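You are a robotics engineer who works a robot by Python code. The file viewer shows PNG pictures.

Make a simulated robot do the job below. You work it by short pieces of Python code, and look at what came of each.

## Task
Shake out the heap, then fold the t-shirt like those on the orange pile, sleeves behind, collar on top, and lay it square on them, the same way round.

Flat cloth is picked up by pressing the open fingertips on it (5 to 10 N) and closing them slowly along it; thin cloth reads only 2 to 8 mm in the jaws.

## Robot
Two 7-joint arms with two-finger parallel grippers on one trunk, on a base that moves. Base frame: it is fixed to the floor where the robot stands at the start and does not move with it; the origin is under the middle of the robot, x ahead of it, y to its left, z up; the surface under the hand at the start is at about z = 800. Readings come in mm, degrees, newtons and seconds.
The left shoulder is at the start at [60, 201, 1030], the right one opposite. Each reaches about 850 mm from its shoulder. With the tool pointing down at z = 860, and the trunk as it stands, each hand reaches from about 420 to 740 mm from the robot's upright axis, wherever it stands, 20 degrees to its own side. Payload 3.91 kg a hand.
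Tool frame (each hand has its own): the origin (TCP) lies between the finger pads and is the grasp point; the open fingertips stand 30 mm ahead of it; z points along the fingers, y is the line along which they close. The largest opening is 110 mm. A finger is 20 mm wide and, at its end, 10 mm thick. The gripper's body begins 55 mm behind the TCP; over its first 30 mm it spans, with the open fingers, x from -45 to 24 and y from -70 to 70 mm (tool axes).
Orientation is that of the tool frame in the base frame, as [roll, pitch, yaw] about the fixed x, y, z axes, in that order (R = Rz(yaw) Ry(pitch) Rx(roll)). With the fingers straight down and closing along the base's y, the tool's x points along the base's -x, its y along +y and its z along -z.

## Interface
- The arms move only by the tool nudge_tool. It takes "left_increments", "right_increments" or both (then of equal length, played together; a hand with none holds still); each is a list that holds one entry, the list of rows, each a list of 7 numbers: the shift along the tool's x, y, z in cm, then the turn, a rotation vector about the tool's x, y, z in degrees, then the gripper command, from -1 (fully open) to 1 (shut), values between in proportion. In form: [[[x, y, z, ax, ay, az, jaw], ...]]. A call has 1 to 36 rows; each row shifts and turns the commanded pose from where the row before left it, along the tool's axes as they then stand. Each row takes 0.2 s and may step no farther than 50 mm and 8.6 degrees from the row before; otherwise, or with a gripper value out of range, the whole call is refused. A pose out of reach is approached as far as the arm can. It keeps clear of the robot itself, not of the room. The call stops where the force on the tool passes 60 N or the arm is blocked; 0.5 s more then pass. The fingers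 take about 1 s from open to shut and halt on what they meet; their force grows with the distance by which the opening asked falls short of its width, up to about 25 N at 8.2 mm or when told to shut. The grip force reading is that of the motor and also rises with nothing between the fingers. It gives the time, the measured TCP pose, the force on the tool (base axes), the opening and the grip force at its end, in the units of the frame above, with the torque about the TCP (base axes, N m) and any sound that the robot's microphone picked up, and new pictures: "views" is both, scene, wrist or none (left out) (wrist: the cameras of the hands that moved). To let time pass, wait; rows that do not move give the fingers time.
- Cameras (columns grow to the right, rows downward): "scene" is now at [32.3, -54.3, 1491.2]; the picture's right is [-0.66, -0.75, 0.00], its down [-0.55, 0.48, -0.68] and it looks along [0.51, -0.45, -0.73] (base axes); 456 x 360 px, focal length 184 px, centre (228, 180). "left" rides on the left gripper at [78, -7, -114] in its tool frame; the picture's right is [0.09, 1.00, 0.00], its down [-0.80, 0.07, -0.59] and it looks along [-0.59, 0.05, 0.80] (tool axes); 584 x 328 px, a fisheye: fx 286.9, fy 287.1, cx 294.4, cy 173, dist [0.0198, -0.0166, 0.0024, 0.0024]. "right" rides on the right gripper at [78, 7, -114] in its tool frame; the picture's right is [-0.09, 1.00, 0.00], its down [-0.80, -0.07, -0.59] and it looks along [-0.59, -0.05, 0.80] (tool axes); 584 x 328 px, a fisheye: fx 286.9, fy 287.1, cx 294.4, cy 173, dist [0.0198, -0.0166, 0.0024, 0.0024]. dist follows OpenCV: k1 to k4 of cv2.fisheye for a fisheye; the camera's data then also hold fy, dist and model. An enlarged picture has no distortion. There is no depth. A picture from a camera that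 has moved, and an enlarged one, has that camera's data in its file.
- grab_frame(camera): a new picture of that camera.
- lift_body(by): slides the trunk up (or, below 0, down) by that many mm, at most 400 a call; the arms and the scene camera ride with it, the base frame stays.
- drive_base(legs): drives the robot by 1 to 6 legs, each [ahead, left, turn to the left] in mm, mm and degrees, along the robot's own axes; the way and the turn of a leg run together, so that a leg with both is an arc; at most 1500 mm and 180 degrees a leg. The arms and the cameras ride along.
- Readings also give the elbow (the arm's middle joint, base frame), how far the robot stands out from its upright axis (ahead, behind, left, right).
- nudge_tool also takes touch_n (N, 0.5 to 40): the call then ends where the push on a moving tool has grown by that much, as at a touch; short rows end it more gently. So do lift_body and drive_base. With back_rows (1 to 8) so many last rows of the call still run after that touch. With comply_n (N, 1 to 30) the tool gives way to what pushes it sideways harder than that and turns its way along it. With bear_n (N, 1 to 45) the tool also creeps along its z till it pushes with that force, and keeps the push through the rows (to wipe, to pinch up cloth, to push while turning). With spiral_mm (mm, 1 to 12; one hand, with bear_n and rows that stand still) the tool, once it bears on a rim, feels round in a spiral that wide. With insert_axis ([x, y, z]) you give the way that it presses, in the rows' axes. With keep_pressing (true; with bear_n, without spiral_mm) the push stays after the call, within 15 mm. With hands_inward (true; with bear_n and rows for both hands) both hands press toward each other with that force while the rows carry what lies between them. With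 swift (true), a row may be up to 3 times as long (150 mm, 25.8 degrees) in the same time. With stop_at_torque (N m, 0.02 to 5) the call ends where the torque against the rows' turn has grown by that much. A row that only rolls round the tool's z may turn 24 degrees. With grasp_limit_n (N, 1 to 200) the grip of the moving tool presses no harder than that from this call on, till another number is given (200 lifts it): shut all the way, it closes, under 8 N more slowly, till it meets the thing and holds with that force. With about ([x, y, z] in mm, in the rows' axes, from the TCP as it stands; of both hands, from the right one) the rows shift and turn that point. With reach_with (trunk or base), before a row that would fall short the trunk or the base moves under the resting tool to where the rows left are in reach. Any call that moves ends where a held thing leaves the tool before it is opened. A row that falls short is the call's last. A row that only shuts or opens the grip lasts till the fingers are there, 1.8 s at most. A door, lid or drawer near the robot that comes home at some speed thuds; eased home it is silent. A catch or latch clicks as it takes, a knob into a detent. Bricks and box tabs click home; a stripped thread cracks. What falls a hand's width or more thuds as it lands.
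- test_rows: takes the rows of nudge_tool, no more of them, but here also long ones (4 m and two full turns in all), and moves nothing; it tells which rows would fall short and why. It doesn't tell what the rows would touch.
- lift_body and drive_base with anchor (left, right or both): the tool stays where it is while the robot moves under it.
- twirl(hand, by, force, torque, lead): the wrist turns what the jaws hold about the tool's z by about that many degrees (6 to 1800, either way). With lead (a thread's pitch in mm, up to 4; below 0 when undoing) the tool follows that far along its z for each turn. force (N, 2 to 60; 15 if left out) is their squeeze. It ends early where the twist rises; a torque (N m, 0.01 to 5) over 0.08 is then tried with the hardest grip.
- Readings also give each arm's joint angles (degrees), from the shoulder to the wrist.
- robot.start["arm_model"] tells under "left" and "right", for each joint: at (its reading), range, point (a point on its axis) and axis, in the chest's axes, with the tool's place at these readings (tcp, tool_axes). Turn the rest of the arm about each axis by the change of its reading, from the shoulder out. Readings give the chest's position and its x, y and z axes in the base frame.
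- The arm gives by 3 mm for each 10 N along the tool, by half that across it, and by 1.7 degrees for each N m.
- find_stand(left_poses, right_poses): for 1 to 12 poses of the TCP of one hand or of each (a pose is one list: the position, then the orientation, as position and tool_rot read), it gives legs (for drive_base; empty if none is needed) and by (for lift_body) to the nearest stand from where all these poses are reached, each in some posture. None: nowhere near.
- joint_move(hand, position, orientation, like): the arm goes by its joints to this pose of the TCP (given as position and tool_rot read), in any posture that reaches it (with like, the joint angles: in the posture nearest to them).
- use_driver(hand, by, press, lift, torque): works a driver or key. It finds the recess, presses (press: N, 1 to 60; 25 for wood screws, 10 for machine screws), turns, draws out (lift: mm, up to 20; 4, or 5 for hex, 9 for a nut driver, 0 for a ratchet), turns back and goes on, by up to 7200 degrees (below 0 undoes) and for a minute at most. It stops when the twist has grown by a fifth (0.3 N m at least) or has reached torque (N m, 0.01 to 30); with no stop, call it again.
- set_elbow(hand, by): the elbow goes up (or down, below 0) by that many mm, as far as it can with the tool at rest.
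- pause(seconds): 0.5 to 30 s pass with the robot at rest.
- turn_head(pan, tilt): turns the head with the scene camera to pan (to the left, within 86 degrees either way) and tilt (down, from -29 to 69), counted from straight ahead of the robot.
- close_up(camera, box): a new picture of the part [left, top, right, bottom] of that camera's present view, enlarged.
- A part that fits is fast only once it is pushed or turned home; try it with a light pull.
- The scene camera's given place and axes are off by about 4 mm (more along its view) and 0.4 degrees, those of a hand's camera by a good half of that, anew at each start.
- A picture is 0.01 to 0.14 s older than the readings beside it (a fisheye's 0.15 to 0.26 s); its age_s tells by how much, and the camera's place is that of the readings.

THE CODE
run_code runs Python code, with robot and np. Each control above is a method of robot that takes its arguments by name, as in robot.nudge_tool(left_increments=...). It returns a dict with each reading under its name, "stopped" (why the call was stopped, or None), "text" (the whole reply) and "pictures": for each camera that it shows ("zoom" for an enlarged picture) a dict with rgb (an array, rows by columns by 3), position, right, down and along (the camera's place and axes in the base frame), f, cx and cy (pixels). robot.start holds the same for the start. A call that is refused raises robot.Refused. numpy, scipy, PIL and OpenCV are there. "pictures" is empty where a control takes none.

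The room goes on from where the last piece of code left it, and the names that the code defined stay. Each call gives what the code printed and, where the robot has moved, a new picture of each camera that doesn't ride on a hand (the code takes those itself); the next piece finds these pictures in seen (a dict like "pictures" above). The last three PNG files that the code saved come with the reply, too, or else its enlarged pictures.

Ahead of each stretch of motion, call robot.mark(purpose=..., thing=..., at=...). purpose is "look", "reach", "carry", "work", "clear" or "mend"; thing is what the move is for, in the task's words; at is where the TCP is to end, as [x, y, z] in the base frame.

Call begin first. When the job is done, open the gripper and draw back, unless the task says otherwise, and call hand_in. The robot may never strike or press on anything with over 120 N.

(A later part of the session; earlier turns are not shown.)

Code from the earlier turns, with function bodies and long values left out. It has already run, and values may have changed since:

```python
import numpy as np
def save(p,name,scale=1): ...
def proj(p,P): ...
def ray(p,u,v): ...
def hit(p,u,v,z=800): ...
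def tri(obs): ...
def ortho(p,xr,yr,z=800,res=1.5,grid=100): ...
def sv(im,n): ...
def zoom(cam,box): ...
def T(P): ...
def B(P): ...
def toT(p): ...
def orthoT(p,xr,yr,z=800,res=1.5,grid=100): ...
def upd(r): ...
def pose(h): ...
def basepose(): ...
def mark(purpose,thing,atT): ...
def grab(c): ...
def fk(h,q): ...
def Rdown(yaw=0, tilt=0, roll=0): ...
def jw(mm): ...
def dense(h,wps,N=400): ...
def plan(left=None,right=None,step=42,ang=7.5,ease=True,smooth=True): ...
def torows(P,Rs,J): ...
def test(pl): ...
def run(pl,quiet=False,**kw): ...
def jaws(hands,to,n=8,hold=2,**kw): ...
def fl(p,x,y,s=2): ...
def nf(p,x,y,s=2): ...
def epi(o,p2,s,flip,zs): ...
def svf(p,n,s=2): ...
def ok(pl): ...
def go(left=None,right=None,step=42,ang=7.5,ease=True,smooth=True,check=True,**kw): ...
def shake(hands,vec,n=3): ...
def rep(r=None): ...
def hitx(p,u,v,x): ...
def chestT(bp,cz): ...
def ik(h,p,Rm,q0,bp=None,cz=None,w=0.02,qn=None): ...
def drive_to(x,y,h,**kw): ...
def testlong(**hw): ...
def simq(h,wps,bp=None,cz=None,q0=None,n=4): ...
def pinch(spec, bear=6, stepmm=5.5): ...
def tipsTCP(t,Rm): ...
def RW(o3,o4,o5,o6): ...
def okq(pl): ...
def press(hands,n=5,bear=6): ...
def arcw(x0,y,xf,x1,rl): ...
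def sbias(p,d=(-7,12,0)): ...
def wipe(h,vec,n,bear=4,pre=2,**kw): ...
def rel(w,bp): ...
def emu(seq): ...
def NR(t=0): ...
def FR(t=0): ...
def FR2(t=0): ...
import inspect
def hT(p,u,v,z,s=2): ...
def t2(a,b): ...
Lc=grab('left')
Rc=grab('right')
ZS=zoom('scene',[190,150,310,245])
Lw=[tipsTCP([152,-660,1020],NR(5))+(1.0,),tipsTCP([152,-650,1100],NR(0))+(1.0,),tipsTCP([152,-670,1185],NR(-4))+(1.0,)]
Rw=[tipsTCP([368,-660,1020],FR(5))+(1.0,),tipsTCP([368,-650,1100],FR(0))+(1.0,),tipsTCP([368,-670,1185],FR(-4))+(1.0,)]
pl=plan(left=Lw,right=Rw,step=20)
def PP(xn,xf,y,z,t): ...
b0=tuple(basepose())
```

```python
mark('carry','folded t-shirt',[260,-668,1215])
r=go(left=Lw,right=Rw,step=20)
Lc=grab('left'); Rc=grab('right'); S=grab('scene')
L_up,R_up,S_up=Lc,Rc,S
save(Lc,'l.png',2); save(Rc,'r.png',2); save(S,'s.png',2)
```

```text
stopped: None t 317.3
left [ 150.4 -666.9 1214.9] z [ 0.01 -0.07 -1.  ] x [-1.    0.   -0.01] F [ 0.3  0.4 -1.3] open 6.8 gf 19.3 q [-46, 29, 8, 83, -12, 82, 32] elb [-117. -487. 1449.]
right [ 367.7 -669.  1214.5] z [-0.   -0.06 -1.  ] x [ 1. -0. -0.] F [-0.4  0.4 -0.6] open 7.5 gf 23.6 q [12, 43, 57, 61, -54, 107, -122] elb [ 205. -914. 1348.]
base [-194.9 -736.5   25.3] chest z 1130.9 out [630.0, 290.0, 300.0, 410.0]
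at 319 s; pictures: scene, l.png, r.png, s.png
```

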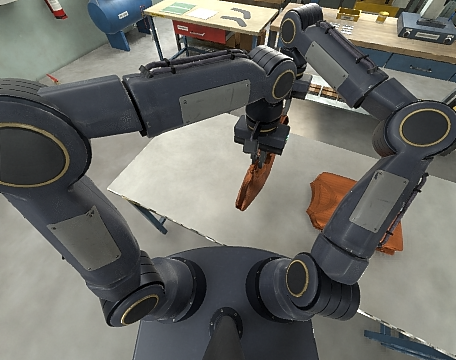

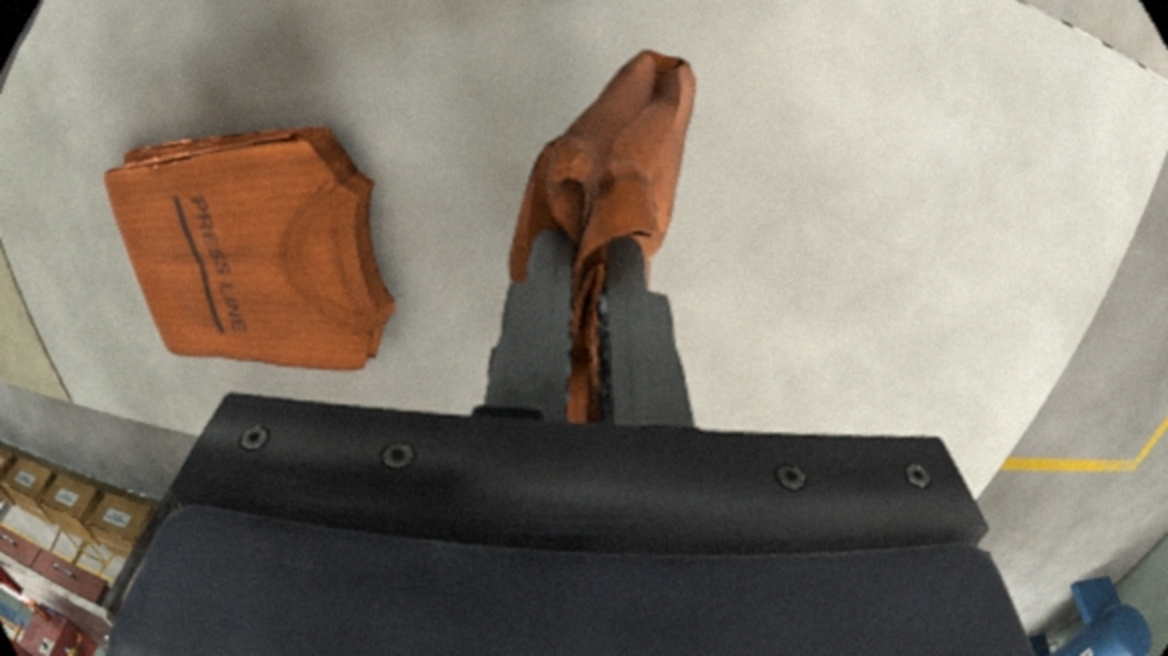

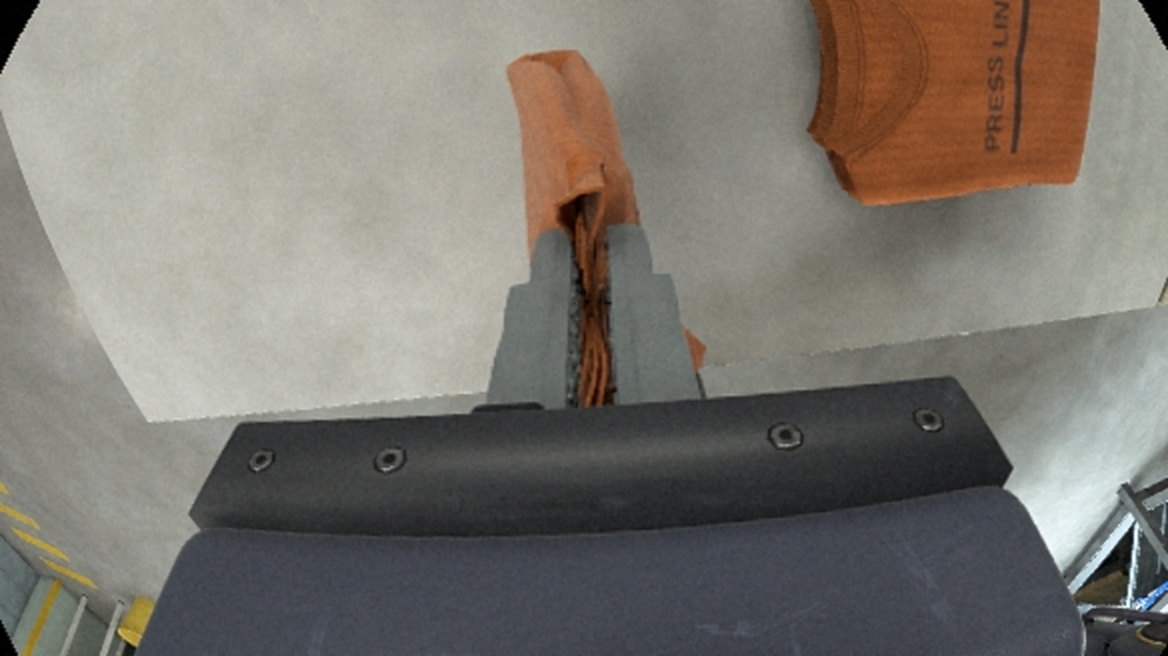

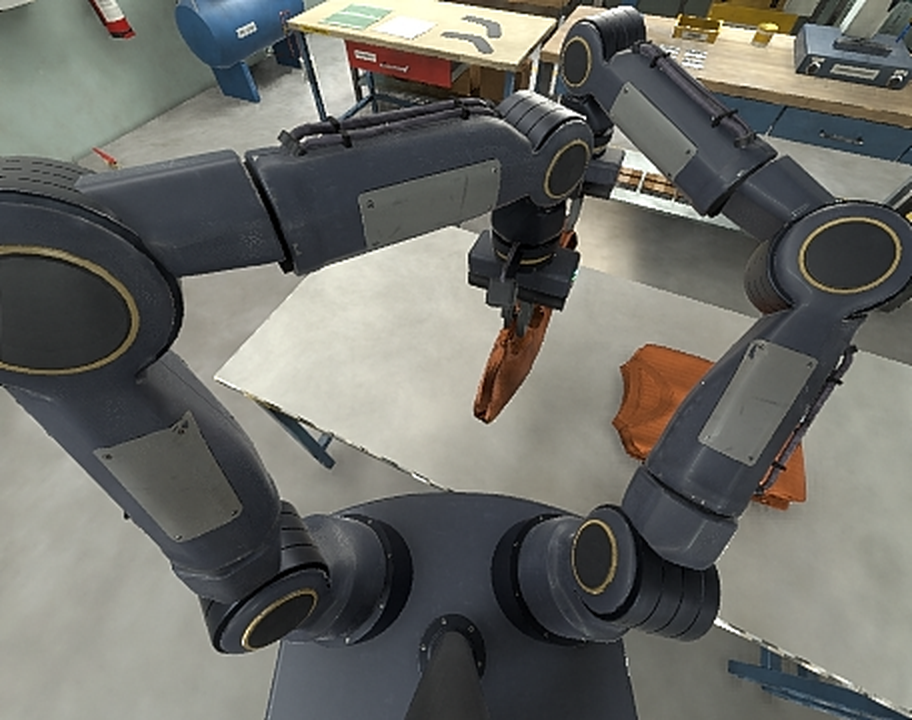

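```python
PL=zoom('left',[40,45,210,200]); PR=zoom('right',[395,0,560,120])
save(PL,'zl.png',2); save(PR,'zr.png',2)
print(PL['rgb'].shape,PR['rgb'].shape)
HS=zoom('scene',[215,140,300,220]); save(HS,'zs.png',2)
```

```text
(584, 584, 3) (584, 584, 3)
at 319 s; pictures: zl.png, zr.png, zs.png
```

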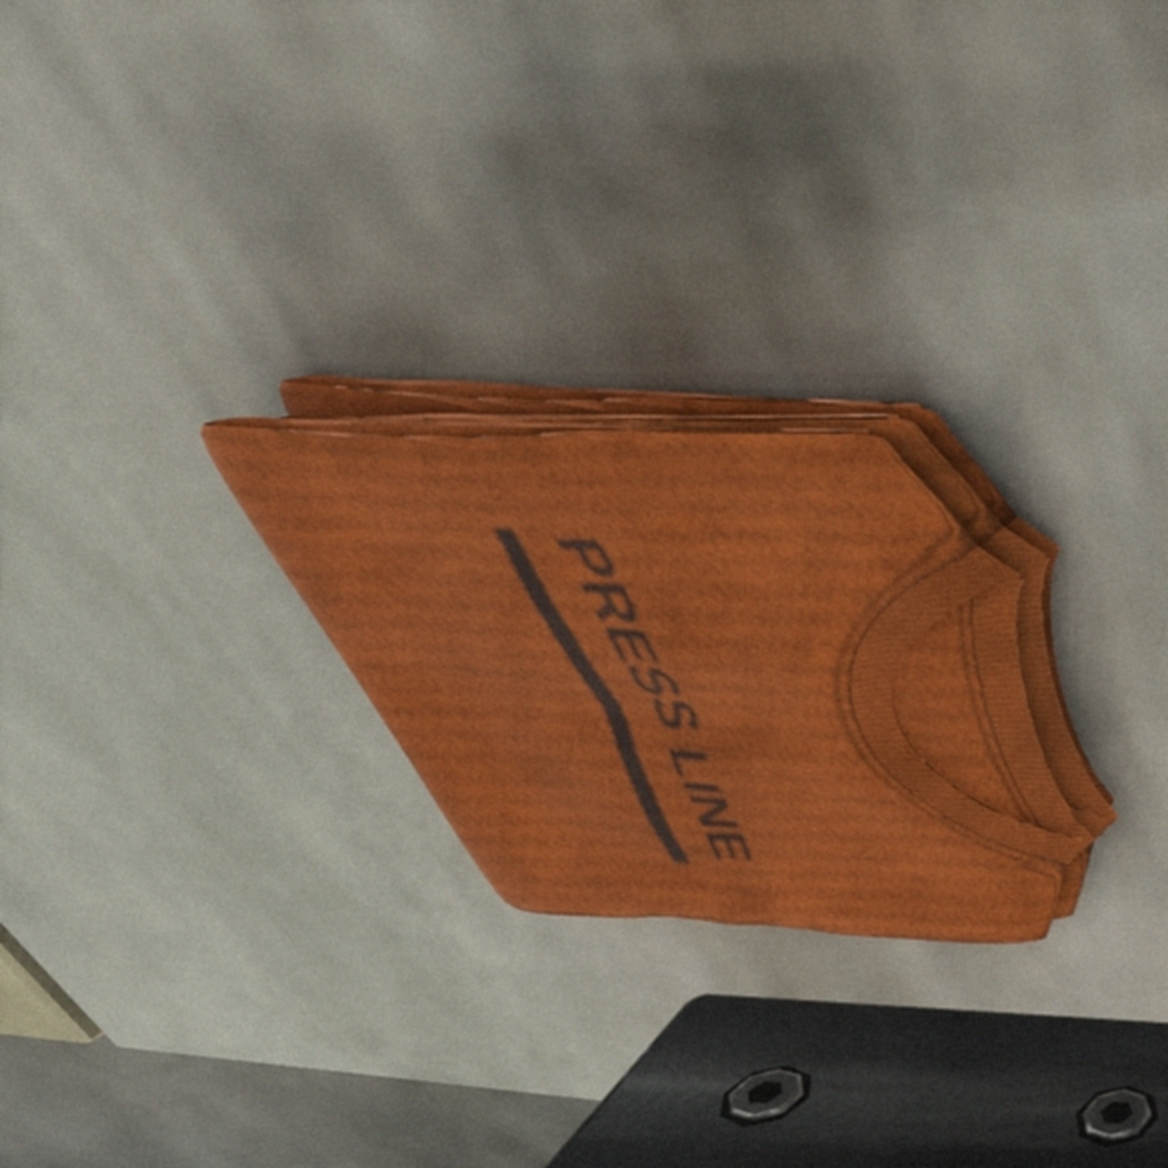

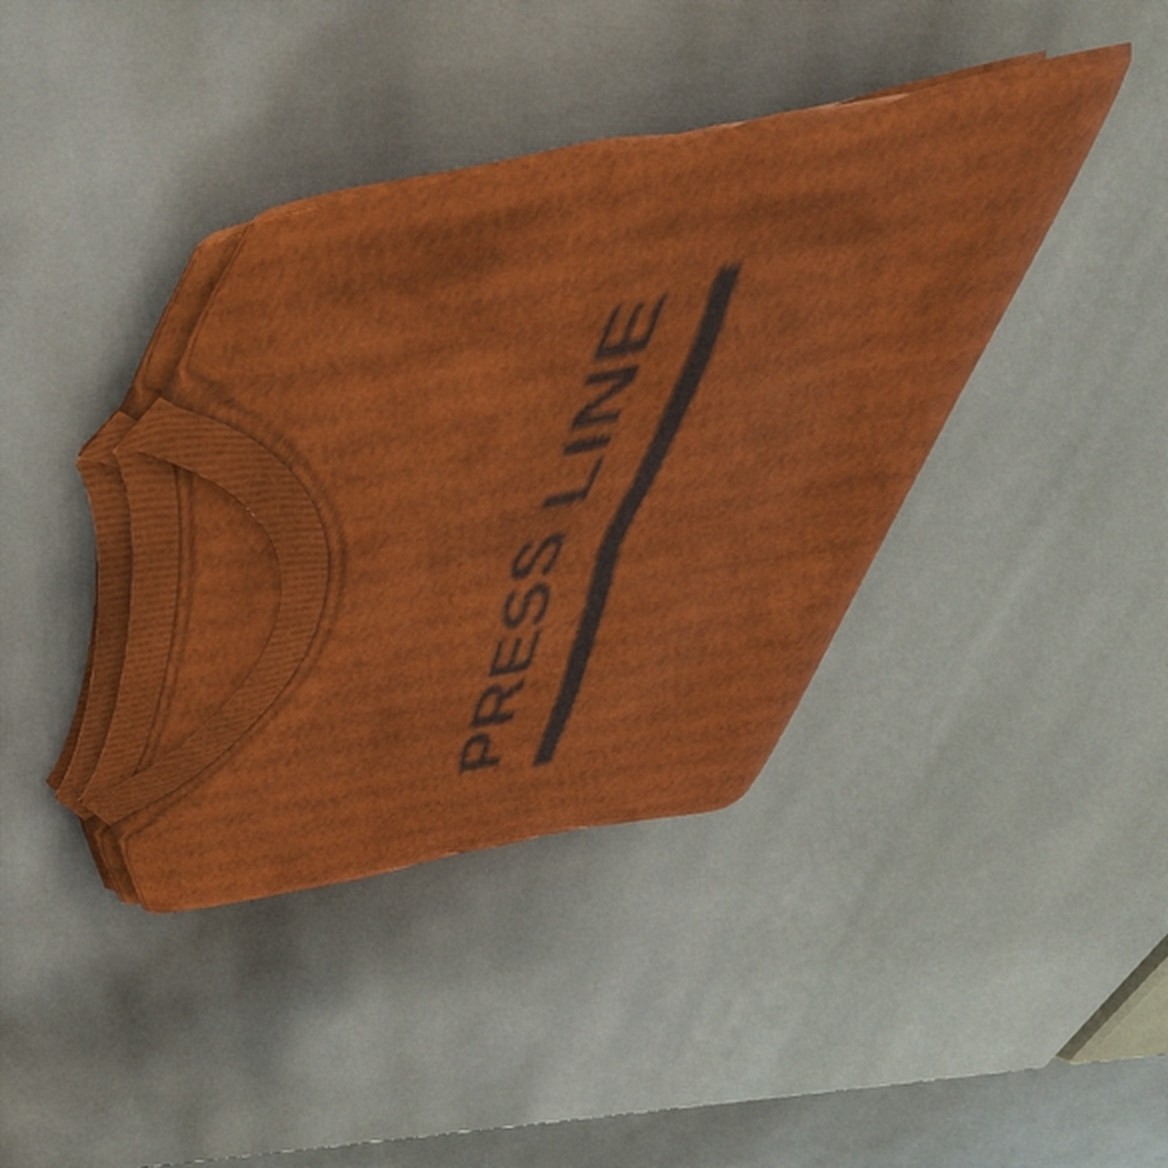

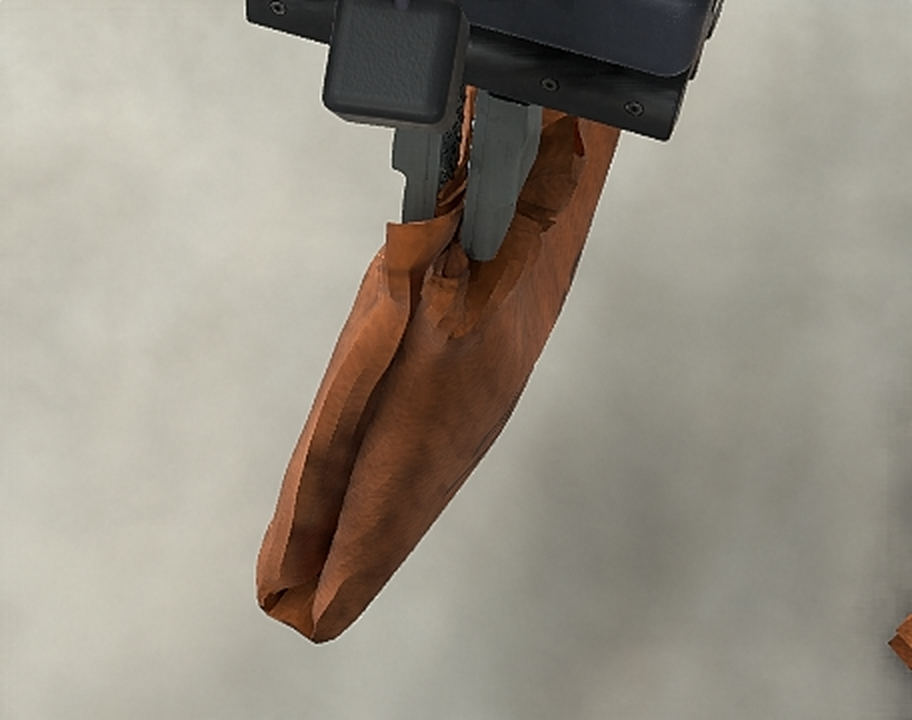

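```python
pts={'bar near':((502,532),(541,762)),'bar far':((680,860),(732,267)),'bar mid':((617,712),(607,548)),
'neck near':((1022,580),(82,800)),'neck far':((1092,838),(115,455)),'rib near':((977,547),(112,824)),'rib far':((1068,865),(160,398)),
'sh near':((880,435),(145,908)),'sh far':((1045,937),(255,218)),'fold near':((203,432),(745,797)),'fold far':((510,905),(1130,45)),
'neck front':((850,680),(328,590)),'neck2 near':((1050,560),(57,795)),'neck2 far':((1116,820),(78,460))}
PILE={}
for k,(a,b) in pts.items():
    PILE[k],e=t2(nf(PL,*a),nf(PR,*b)); print(k,PILE[k],e)
# edges of the top shirt
print('near edge',[hT(PL,u,v,853).tolist() for u,v in [(880,435),(700,432),(540,436),(380,433),(205,432)]])
print('far edge',[hT(PR,u,v,853).tolist() for u,v in [(255,218),(400,182),(600,143),(750,122),(900,96),(1130,45)]])
print('fold edge',[hT(PL,u,v,853).tolist() for u,v in [(203,432),(290,580),(400,745),(510,905)]])
print('lower near edge',[hT(PL,u,v,812).tolist() for u,v in [(930,405),(600,390),(283,383)]])
HSb=sbias(HS)
for z in (880,900,920): print(z,hT(L_up,665,58,z),hT(R_up,545,55,z),hT(HSb,300,620,z))
```

```text
bar near [  287. -1145.   850.] [1.3, 1.3]
bar far [  474. -1134.   846.] [0.2, 0.2]
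bar mid [  381. -1132.   847.] [0.0, 0.0]
neck near [ 290. -912.  835.] [0.0, 0.0]
neck far [ 436. -899.  835.] [0.5, 0.5]
rib near [ 276. -930.  836.] [0.0, 0.0]
rib far [ 454. -914.  838.] [0.1, 0.1]
sh near [ 228. -958.  841.] [2.0, 2.0]
sh far [ 505. -934.  843.] [1.4, 1.4]
fold near [  256. -1268.   849.] [0.2, 0.2]
fold far [  524. -1254.   844.] [0.4, 0.4]
neck front [  371. -1032.   806.] [1.0, 1.0]
neck2 near [ 287. -907.  814.] [0.5, 0.5]
neck2 far [ 435. -892.  816.] [0.1, 0.1]
near edge [[224.0, -953.0, 853.0], [231.0, -1033.0, 853.0], [240.0, -1106.0, 853.0], [247.0, -1179.0, 853.0], [255.0, -1262.0, 853.0]]
far edge [[504.0, -930.0, 853.0], [509.0, -983.0, 853.0], [513.0, -1055.0, 853.0], [514.0, -1110.0, 853.0], [517.0, -1164.0, 853.0], [523.0, -1243.0, 853.0]]
fold edge [[255.0, -1263.0, 853.0], [323.0, -1263.0, 853.0], [412.0, -1255.0, 853.0], [517.0, -1244.0, 853.0]]
lower near edge [[221.0, -951.0, 812.0], [231.0, -1106.0, 812.0], [243.0, -1260.0, 812.0]]
880 [ 130. -635.  880.] [ 390. -659.  880.] [ 142. -648.  880.]
900 [ 128. -636.  900.] [ 393. -660.  900.] [ 134. -650.  900.]
920 [ 125. -637.  920.] [ 395. -660.  920.] [ 126. -652.  920.]
at 319 s; pictures: none, as the robot has not moved
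```

```python
Fm=np.array([390.,-1261.]); A0=4.2
def uv(a): a=np.radians(a); return np.array([-np.sin(a),np.cos(a)]), np.array([np.cos(a),np.sin(a)])
def PP2(s,z,t,a=None,dv=3,half=108.6):
    a=A0 if a is None else a
    u,v=uv(A0); m=Fm+s*u+dv*v; _,w=uv(a)
    return tipsTCP([*(m-half*w),z],Rdown(90+a,t,90)), tipsTCP([*(m+half*w),z],Rdown(90+a,t,-90))
print(np.round(Rdown(90,10,90)-NR(10),3).max())
cur=(pose('left')[:2],pose('right')[:2])
for b in [(-75,-1120,25),(-75,-1150,25),(-75,-1150,29),(-60,-1150,29),(-75,-1180,29),(-75,-1120,29)]:
    seq=[(b,)+PP2(-15,1180,-4,8),(b,)+PP2(-15,1130,-8,8),(b,)+PP2(80,1100,-18),(b,)+PP2(200,1020,-28),(b,)+PP2(260,920,-32),(b,)+PP2(278,865,-32),(b,)+PP2(330,910,-30),(b,)+PP2(340,1000,-10)]
    print(b, emu(seq))
```

```text
0.0
(-75, -1120, 25) every row is in reach
(-75, -1150, 25) every row is in reach
(-75, -1150, 29) every row is in reach
(-60, -1150, 29) every row is in reach
(-75, -1180, 29) every row is in reach
(-75, -1120, 29) every row is in reach
at 319 s; pictures: scene
```

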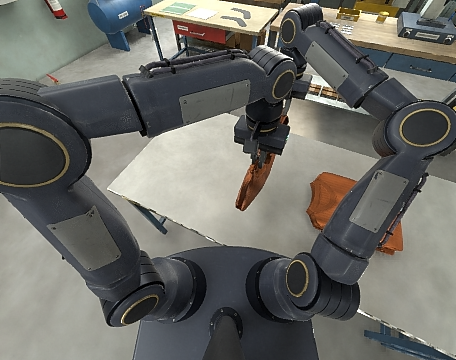

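```python
b=(-88,-1140,29)
seq=[(b,)+PP2(-15,1180,-4,8),(b,)+PP2(-15,1130,-8,8),(b,)+PP2(80,1100,-18),(b,)+PP2(200,1020,-28),(b,)+PP2(260,920,-32),(b,)+PP2(278,865,-32),(b,)+PP2(330,910,-30),(b,)+PP2(340,1000,-10)]
e=emu(seq); print(e)
if 'every row' in str(e):
    mark('carry','folded t-shirt to the pile',[362,-1043,1215])
    r=drive_to(*b)
    Lc=grab('left'); Rc=grab('right'); S=grab('scene')
    save(Lc,'l.png',2); save(Rc,'r.png',2); save(S,'s.png',2)
```

```text
every row is in reach
stopped: None t 321.5
left [  251.4 -1048.1  1214.5] z [ 0.01 -0.07 -1.  ] x [-1.   -0.06 -0.01] F [ 0.1  0.6 -0.6] open 6.8 gf 19.8 q [-46, 29, 8, 83, -12, 82, 32] elb [ -27. -887. 1449.]
right [  468.3 -1035.8  1214.3] z [ 0.   -0.06 -1.  ] x [ 1.    0.06 -0.  ] F [-0.6  0.5 -0.6] open 7.5 gf 23.6 q [12, 43, 57, 61, -54, 106, -122] elb [  323. -1291.  1348.]
base [  -86.3 -1140.8    28.9] chest z 1130.9 out [630.0, 290.0, 300.0, 410.0]
at 322 s; pictures: scene, l.png, r.png, s.png
```

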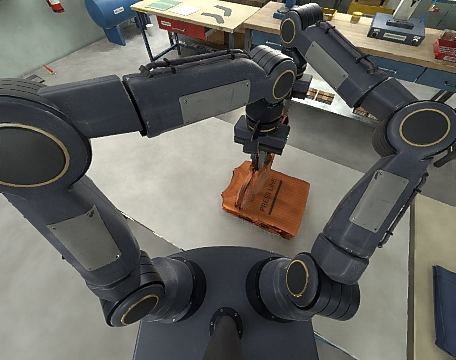

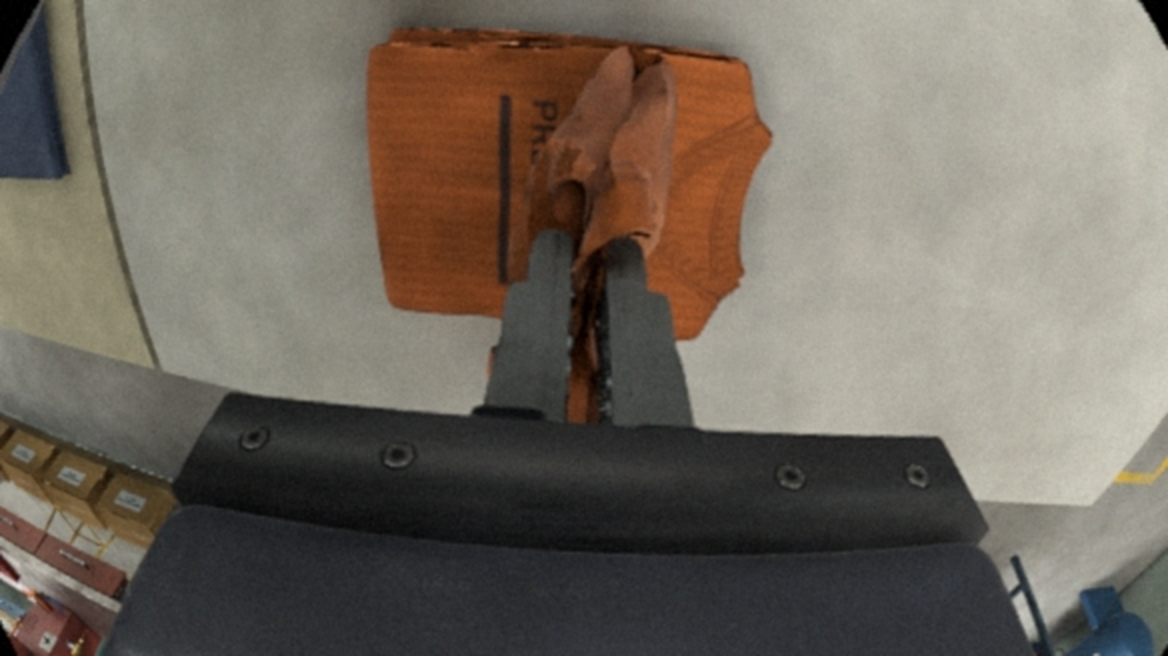

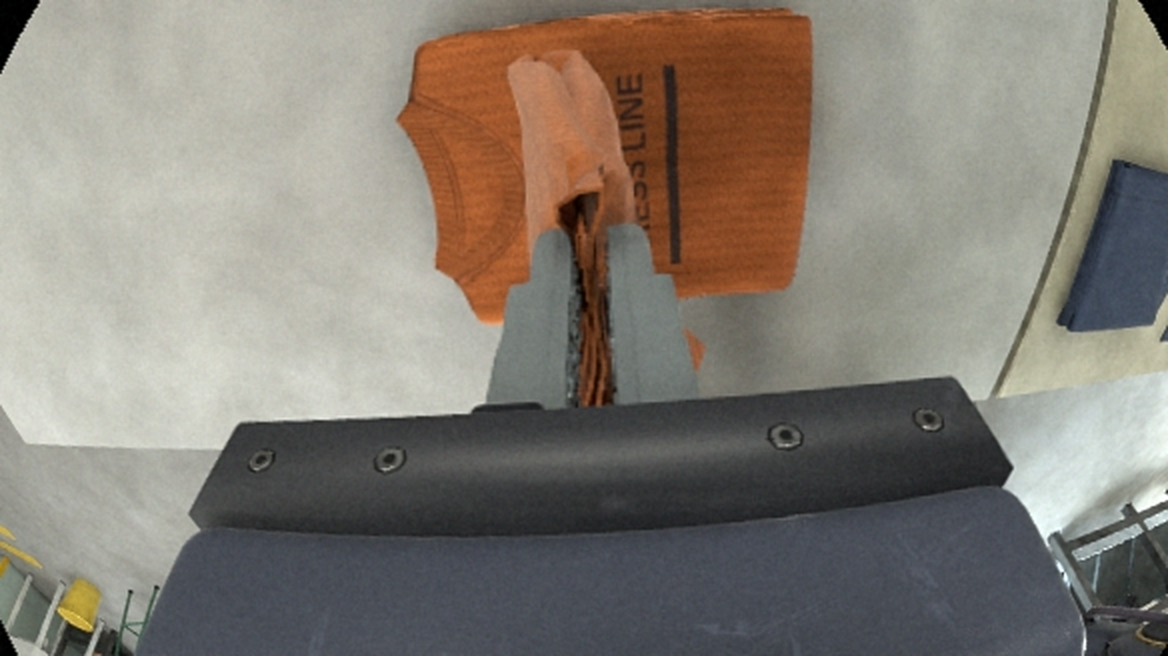

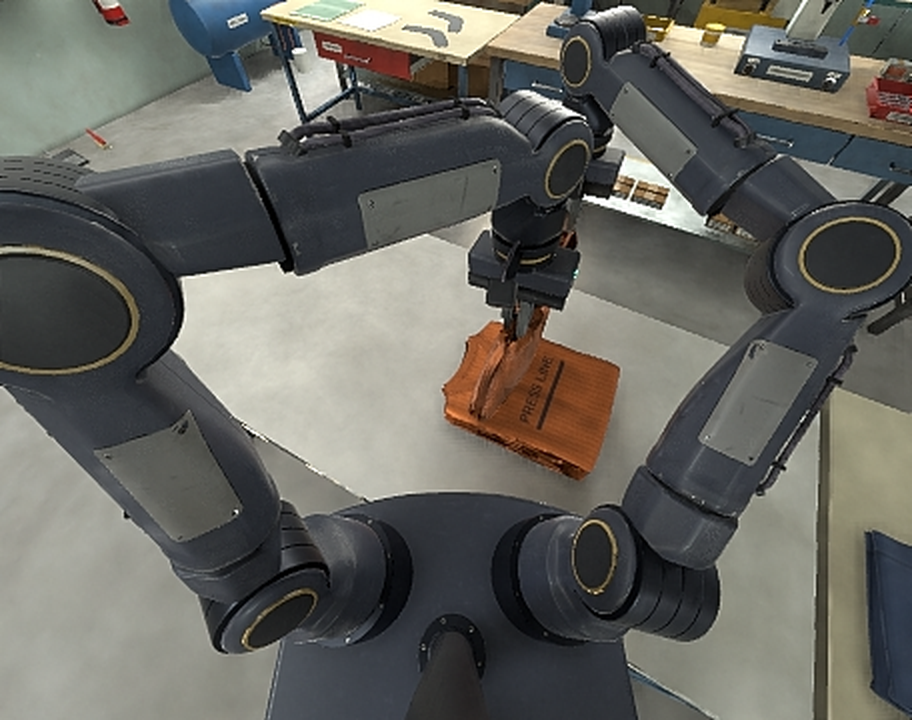

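```python
PL=zoom('left',[175,0,395,185]); PR=zoom('right',[190,0,415,175]); HS=zoom('scene',[210,145,320,245])
save(PL,'zl.png',2); save(PR,'zr.png',2); save(HS,'zs.png',2)
L_pile,R_pile,S_pile=Lc,Rc,S; PL1,PR1,HS1=PL,PR,HS
```

```text
at 322 s; pictures: zl.png, zr.png, zs.png
```

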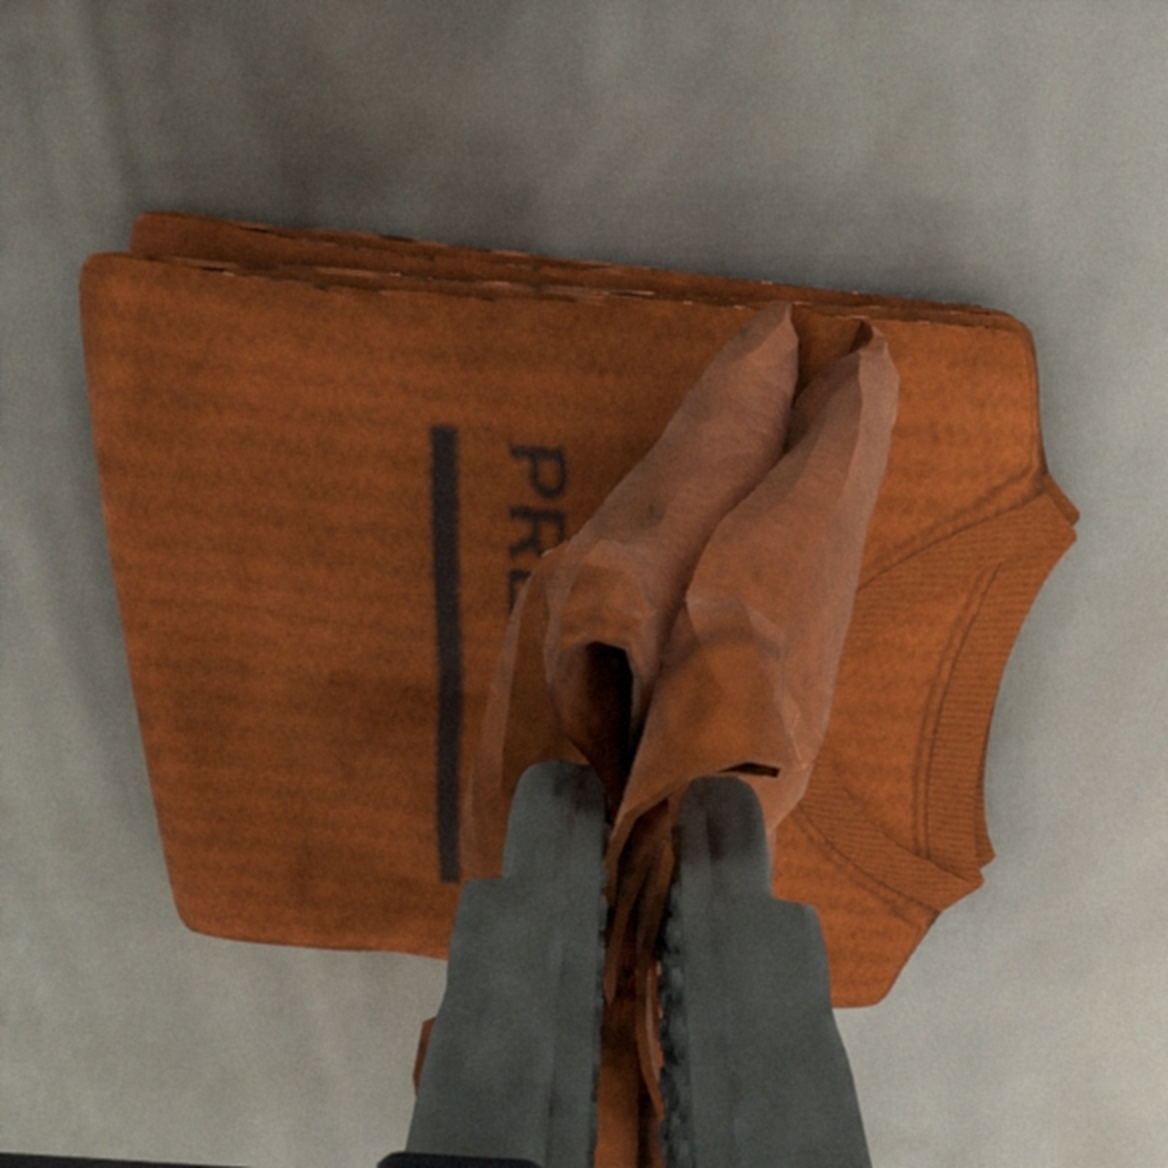

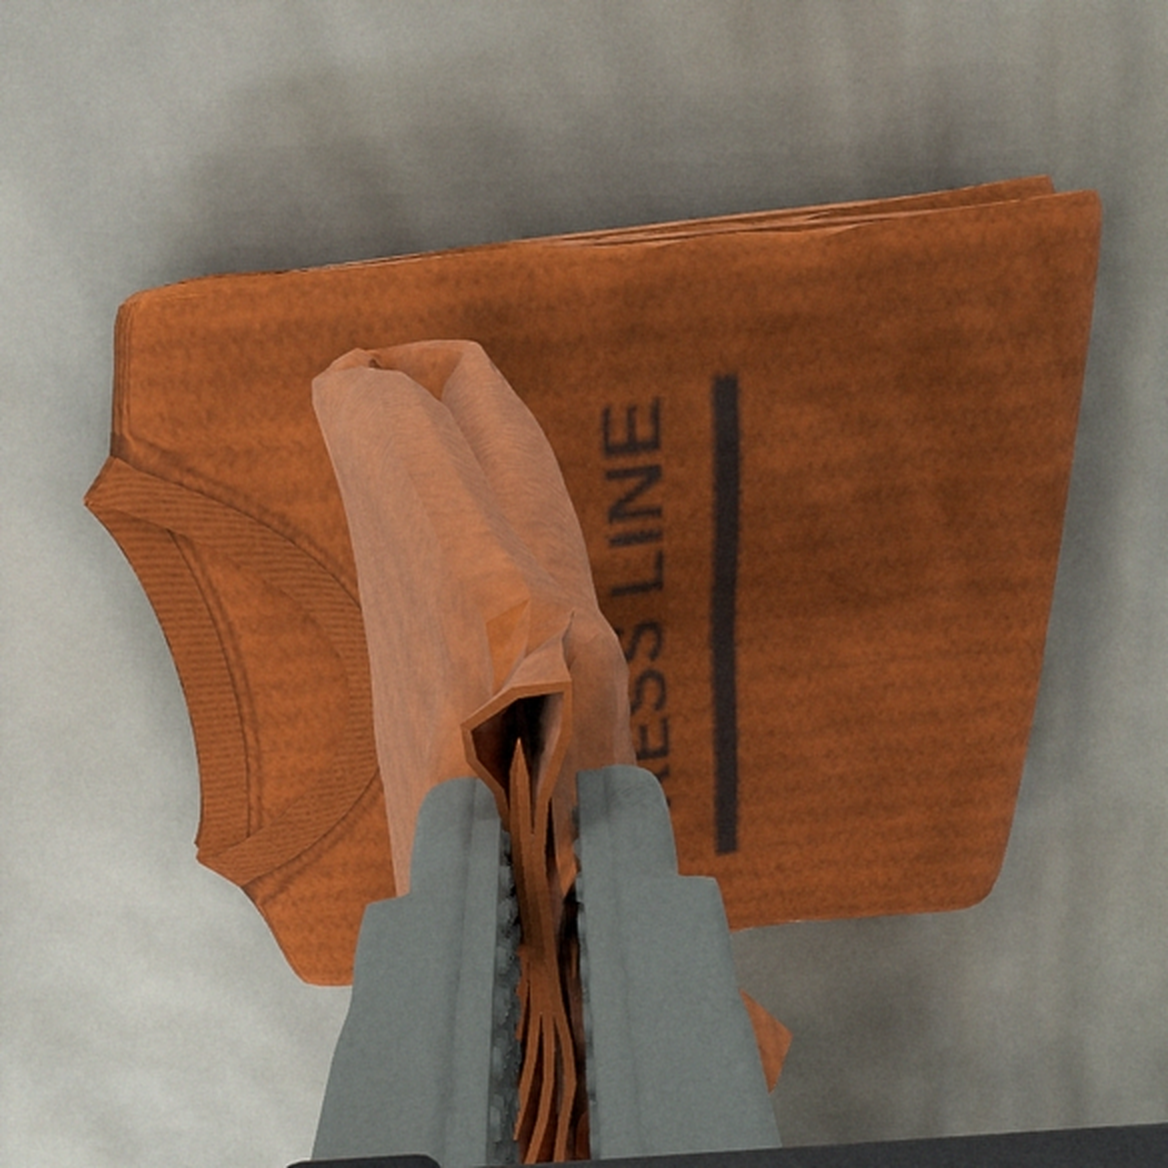

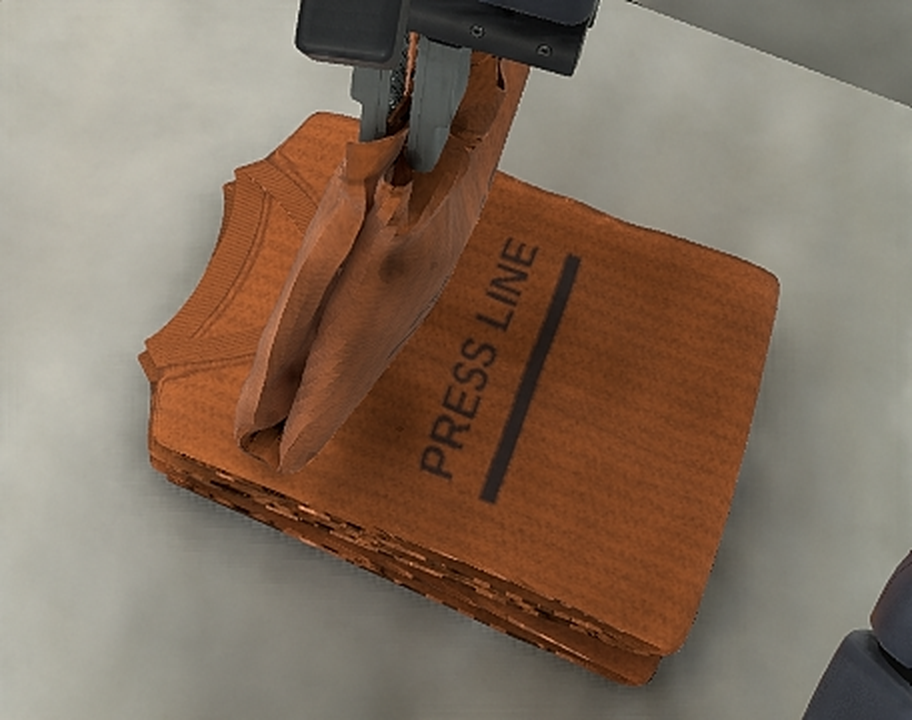

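```python
pts={'bar near':((444,427),(726,853)),'bar far':((450,882),(725,376)),
'neck near':((1076,540),(198,857)),'neck far':((984,882),(84,503)),'rib near':((1045,490),(241,886)),'rib far':((942,912),(114,456)),
'sh near':((1025,328),(303,983)),'sh far':((882,1003),(130,300)),'fold near':((85,260),(988,900)),'fold far':((186,928),(1099,195))}
PILE={}
for k,(a,b) in pts.items():
    PILE[k],e=t2(nf(PL,*a),nf(PR,*b)); print(k,PILE[k],e)
print('near edge',[hT(PL,u,v,847).tolist() for u,v in [(1000,326),(700,305),(500,297),(300,283),(110,256)]])
print('far edge',[hT(PR,u,v,847).tolist() for u,v in [(160,290),(400,260),(600,245),(800,233),(1080,194)]])
print('fold edge',[hT(PL,u,v,845).tolist() for u,v in [(80,280),(103,500),(137,700),(180,915)]],[hT(PR,u,v,845).tolist() for u,v in [(1101,210),(1070,480),(1035,700),(995,885)]])
print('lower',hT(PL,135,216,812),hT(PL,1010,316,812),hT(PR,1050,177,812),hT(PR,180,280,812))
HSb=sbias(HS)
for z in (890,905,920): print(z,hT(PL,788,303,z),hT(PL,870,322,z),hT(HSb,288,473,z),hT(HSb,243,448,z),'far',hT(PR,360,349,z),hT(PR,470,341,z))
print('scene check',hT(HSb,487,500,849),hT(HSb,574,257,846))
```

```text
bar near [  286. -1139.   849.] [0.4, 0.4]
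bar far [  474. -1126.   847.] [0.0, 0.0]
neck near [ 289. -905.  833.] [0.4, 0.4]
neck far [ 437. -891.  831.] [0.7, 0.7]
rib near [ 274. -922.  833.] [0.1, 0.1]
rib far [ 454. -906.  835.] [0.3, 0.3]
sh near [ 224. -945.  839.] [1.9, 1.9]
sh far [ 503. -922.  842.] [1.2, 1.2]
fold near [  254. -1263.   848.] [0.5, 0.5]
fold far [  523. -1248.   846.] [0.5, 0.5]
near edge [[224.0, -957.0, 847.0], [234.0, -1056.0, 847.0], [242.0, -1123.0, 847.0], [249.0, -1191.0, 847.0], [252.0, -1255.0, 847.0]]
far edge [[506.0, -935.0, 847.0], [512.0, -1015.0, 847.0], [514.0, -1081.0, 847.0], [516.0, -1148.0, 847.0], [524.0, -1241.0, 847.0]]
fold edge [[261.0, -1267.0, 845.0], [334.0, -1267.0, 845.0], [413.0, -1261.0, 845.0], [517.0, -1250.0, 845.0]] [[519.0, -1250.0, 845.0], [434.0, -1260.0, 845.0], [348.0, -1265.0, 845.0], [260.0, -1266.0, 845.0]]
lower [  243. -1260.   812.] [ 224. -948.  812.] [  528. -1244.   812.] [ 506. -936.  812.]
890 [  224. -1030.   890.] [  225. -1004.   890.] [  233. -1040.   890.] [  234. -1011.   890.] far [  492. -1002.   890.] [  493. -1036.   890.]
905 [  222. -1030.   905.] [  223. -1006.   905.] [  227. -1042.   905.] [  228. -1014.   905.] far [  494. -1003.   905.] [  495. -1036.   905.]
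920 [  220. -1031.   920.] [  221. -1007.   920.] [  221. -1044.   920.] [  222. -1016.   920.] far [  495. -1004.   920.] [  496. -1036.   920.]
scene check [  290. -1143.   849.] [  474. -1129.   846.]
at 322 s; pictures: none, as the robot has not moved
```

```python
Fm=np.array([388.5,-1262.]); A0=4.1
def W(lst,jaw=1.0):
    L=[];R=[]
    for a in lst:
        l,r_=PP2(*a); L.append(l+(jaw,)); R.append(r_+(jaw,))
    return dict(left=L,right=R)
mark('carry','folded t-shirt over the fold end of the pile',[390,-1264,1176])
r=go(**W([(90,1180,-10,6,1),(-10,1147,-15,7,1)]),step=20)
PL=zoom('left',[175,0,395,185]); PR=zoom('right',[190,0,415,175]); S=grab('scene'); HS=zoom('scene',[250,150,360,250])
save(PL,'zl.png',2); save(PR,'zr.png',2); save(HS,'zs.png',2)
```

```text
stopped: None t 325.4
left [  281.2 -1277.6  1175.2] z [ 0.03 -0.26 -0.97] x [-0.99 -0.12  0.  ] F [-0.5  0.4 -1.3] open 6.8 gf 18.6 q [-61, 53, 12, 63, -6, 73, 50] elb [   54. -1003.  1404.]
right [  497.1 -1250.7  1175.4] z [ 0.03 -0.25 -0.97] x [ 0.99  0.12 -0.  ] F [-0.1  0.5 -0.2] open 7.5 gf 24.2 q [41, 26, 53, 80, -52, 96, -146] elb [  253. -1402.  1385.]
base [  -86.4 -1140.6    28.9] chest z 1131.1 out [560.0, 290.0, 290.0, 470.0]
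at 326 s; pictures: scene, zl.png, zr.png, zs.png
```

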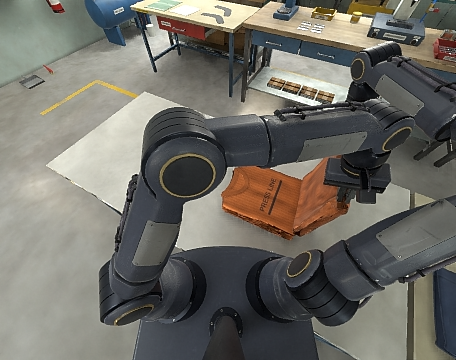

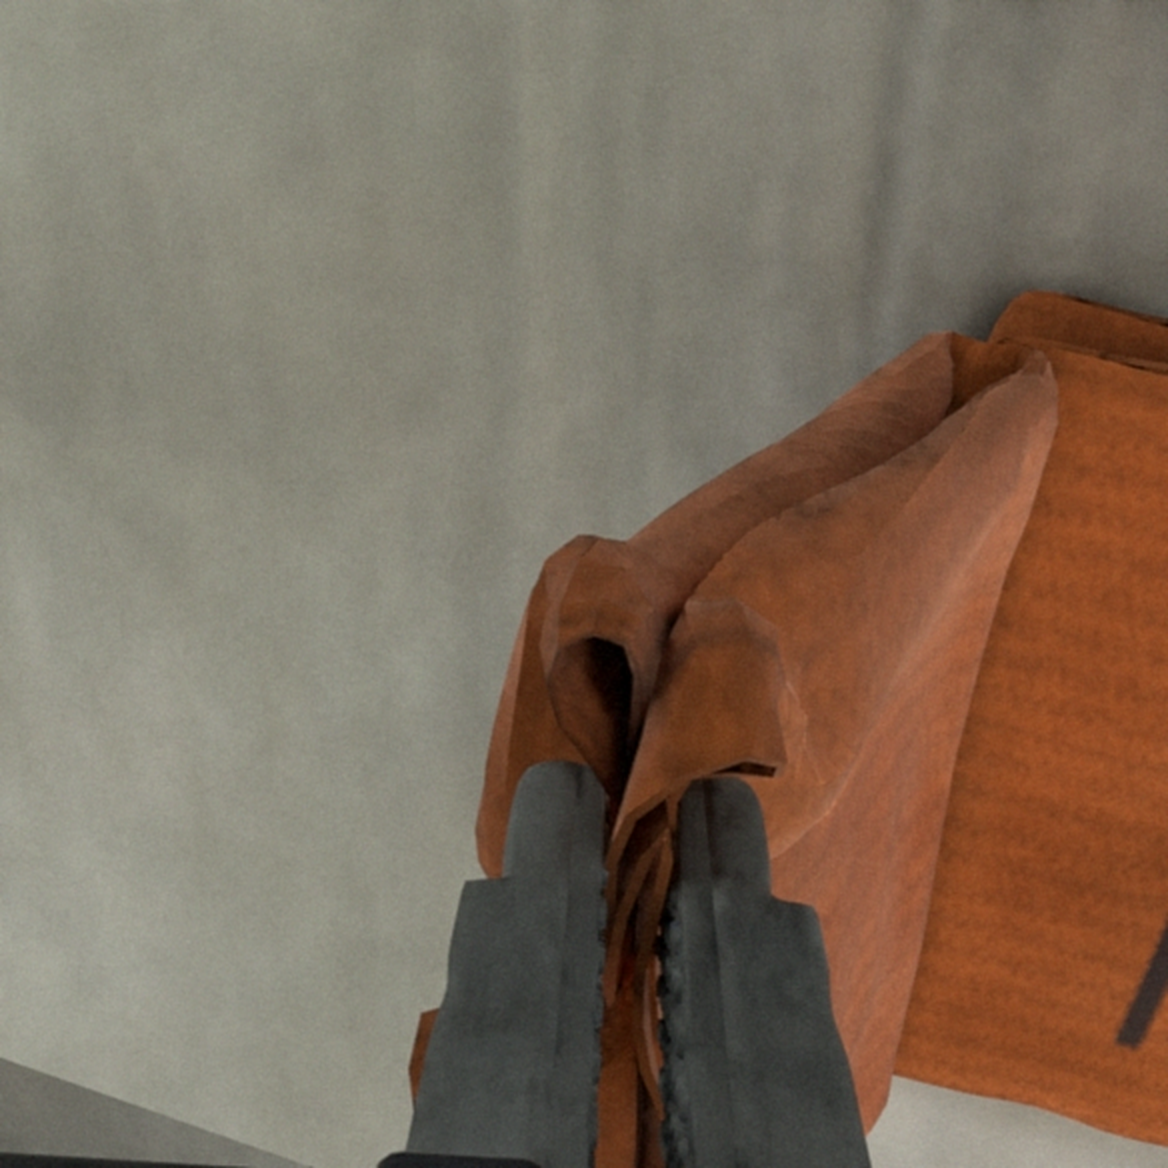

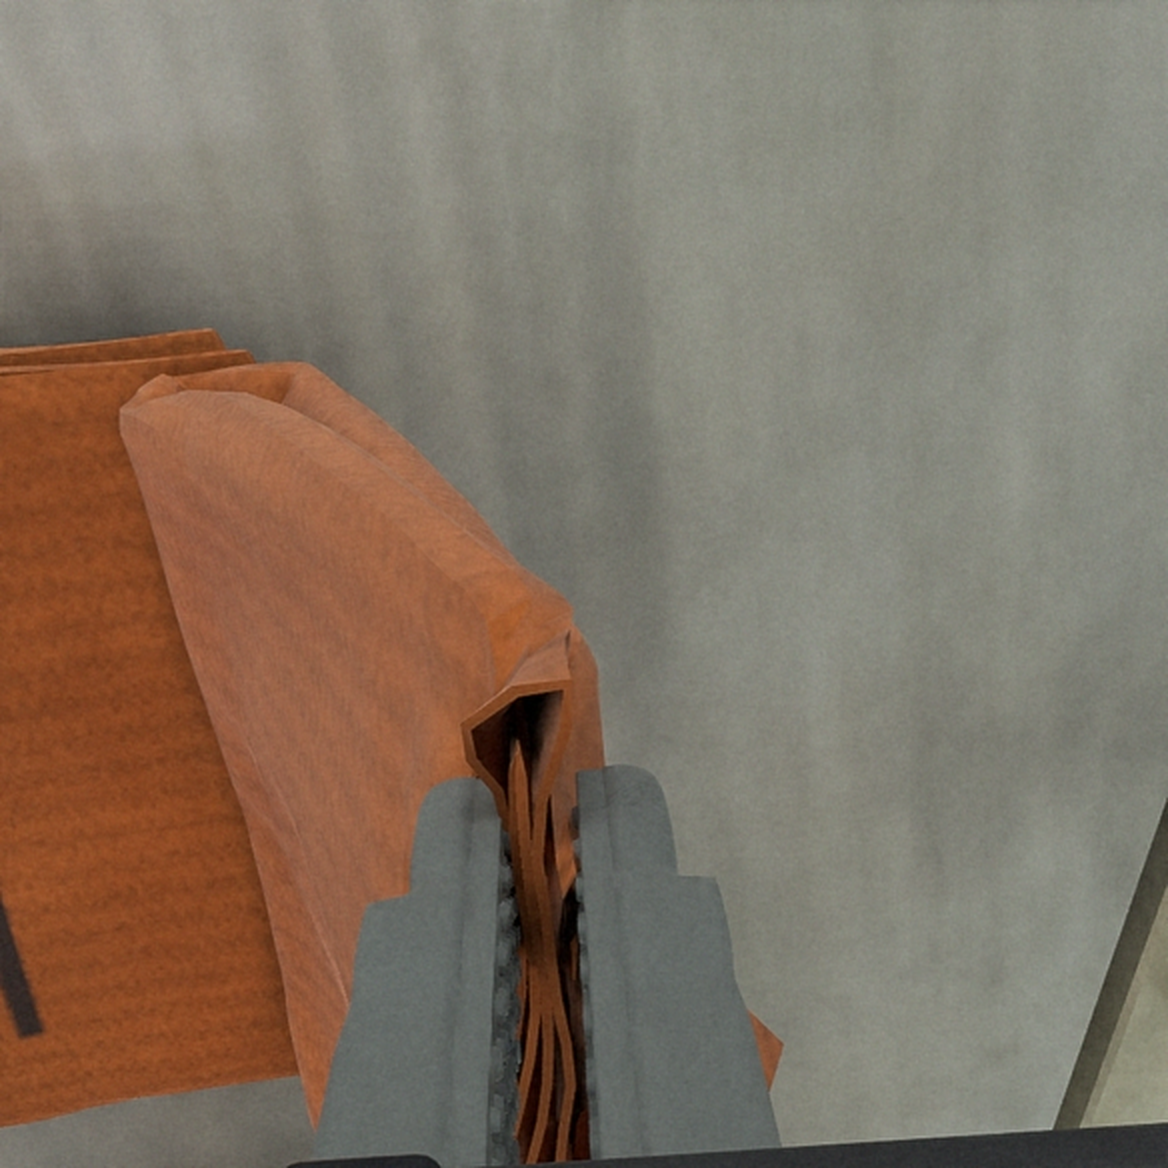

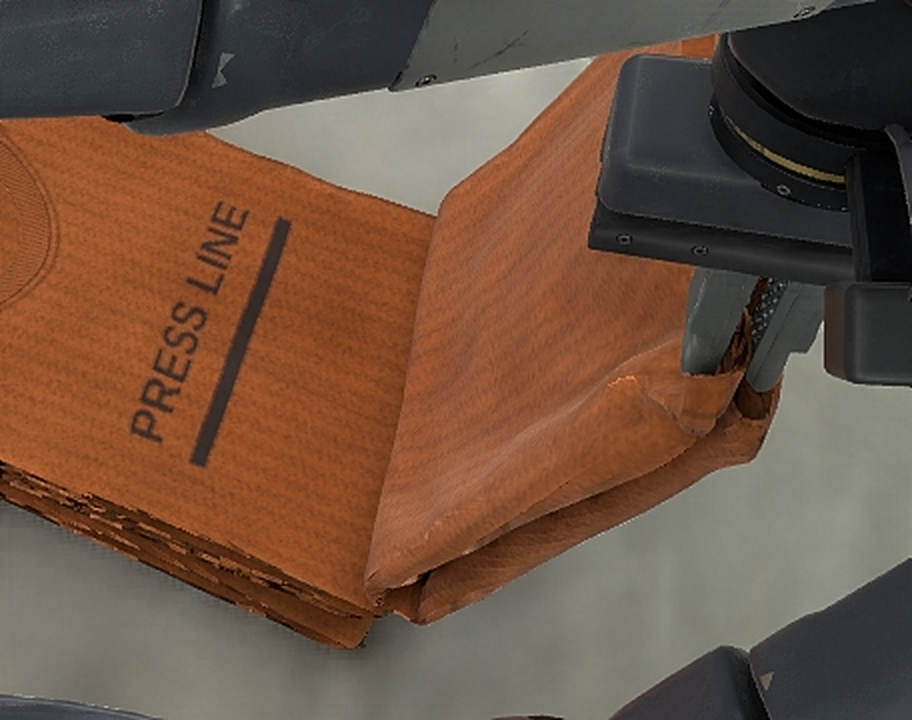

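```python
HSb=sbias(HS,(-10,15,0))
print('check',hT(HSb,199,464,849),hT(HSb,284,220,847))
def sv_(p):
    u,v=uv(A0); d=np.array(p[:2])-Fm; return np.round([d@u,d@v,p[2]],0)
for z in (850,865,880):
    print(z,'near',sv_(hT(PL,950,333,z)),sv_(hT(PL,1035,350,z)),'| S',sv_(hT(HSb,420,624,z)),sv_(hT(HSb,372,606,z)),'| far',sv_(hT(PR,163,376,z)),sv_(hT(PR,303,364,z)), sv_(hT(HSb,440,203,z)))
print(t2(nf(PL,950,333),nf(HSb,420,624)), t2(nf(PR,122,412),nf(HSb,440,203)), t2(nf(PR,122,412),nf(PL,885,1115)))
print([ (k,sv_(v).tolist()) for k,v in PILE.items()])
```

```text
check [  293. -1147.   849.] [  477. -1132.   847.]
850 near [  -2. -135.  850.] [  24. -134.  850.] | S [ -16. -124.  850.] [  10. -126.  850.] | far [ 35. 133. 850.] [ -8. 133. 850.] [ 35. 150. 850.]
865 near [  -1. -136.  865.] [  23. -136.  865.] | S [ -13. -131.  865.] [  12. -132.  865.] | far [ 34. 134. 865.] [ -7. 134. 865.] [ 38. 140. 865.]
880 near [  -1. -138.  880.] [  23. -138.  880.] | S [  -9. -137.  880.] [  16. -138.  880.] | far [ 34. 136. 880.] [ -5. 137. 880.] [ 40. 128. 880.]
(array([  247., -1275.,   898.]), [2.8, 2.8]) (array([  513., -1209.,   881.]), [3.8, 3.8]) (array([  514., -1205.,   888.]), [1.0, 1.0])
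[('bar near', [130.0, -93.0, 849.0]), ('bar far', [130.0, 95.0, 847.0]), ('neck near', [363.0, -74.0, 833.0]), ('neck far', [367.0, 75.0, 831.0]), ('rib near', [347.0, -90.0, 833.0]), ('rib far', [350.0, 91.0, 835.0]), ('sh near', [328.0, -141.0, 839.0]), ('sh far', [331.0, 139.0, 842.0]), ('fold near', [9.0, -134.0, 848.0]), ('fold far', [4.0, 135.0, 846.0])]
at 326 s; pictures: none, as the robot has not moved
```

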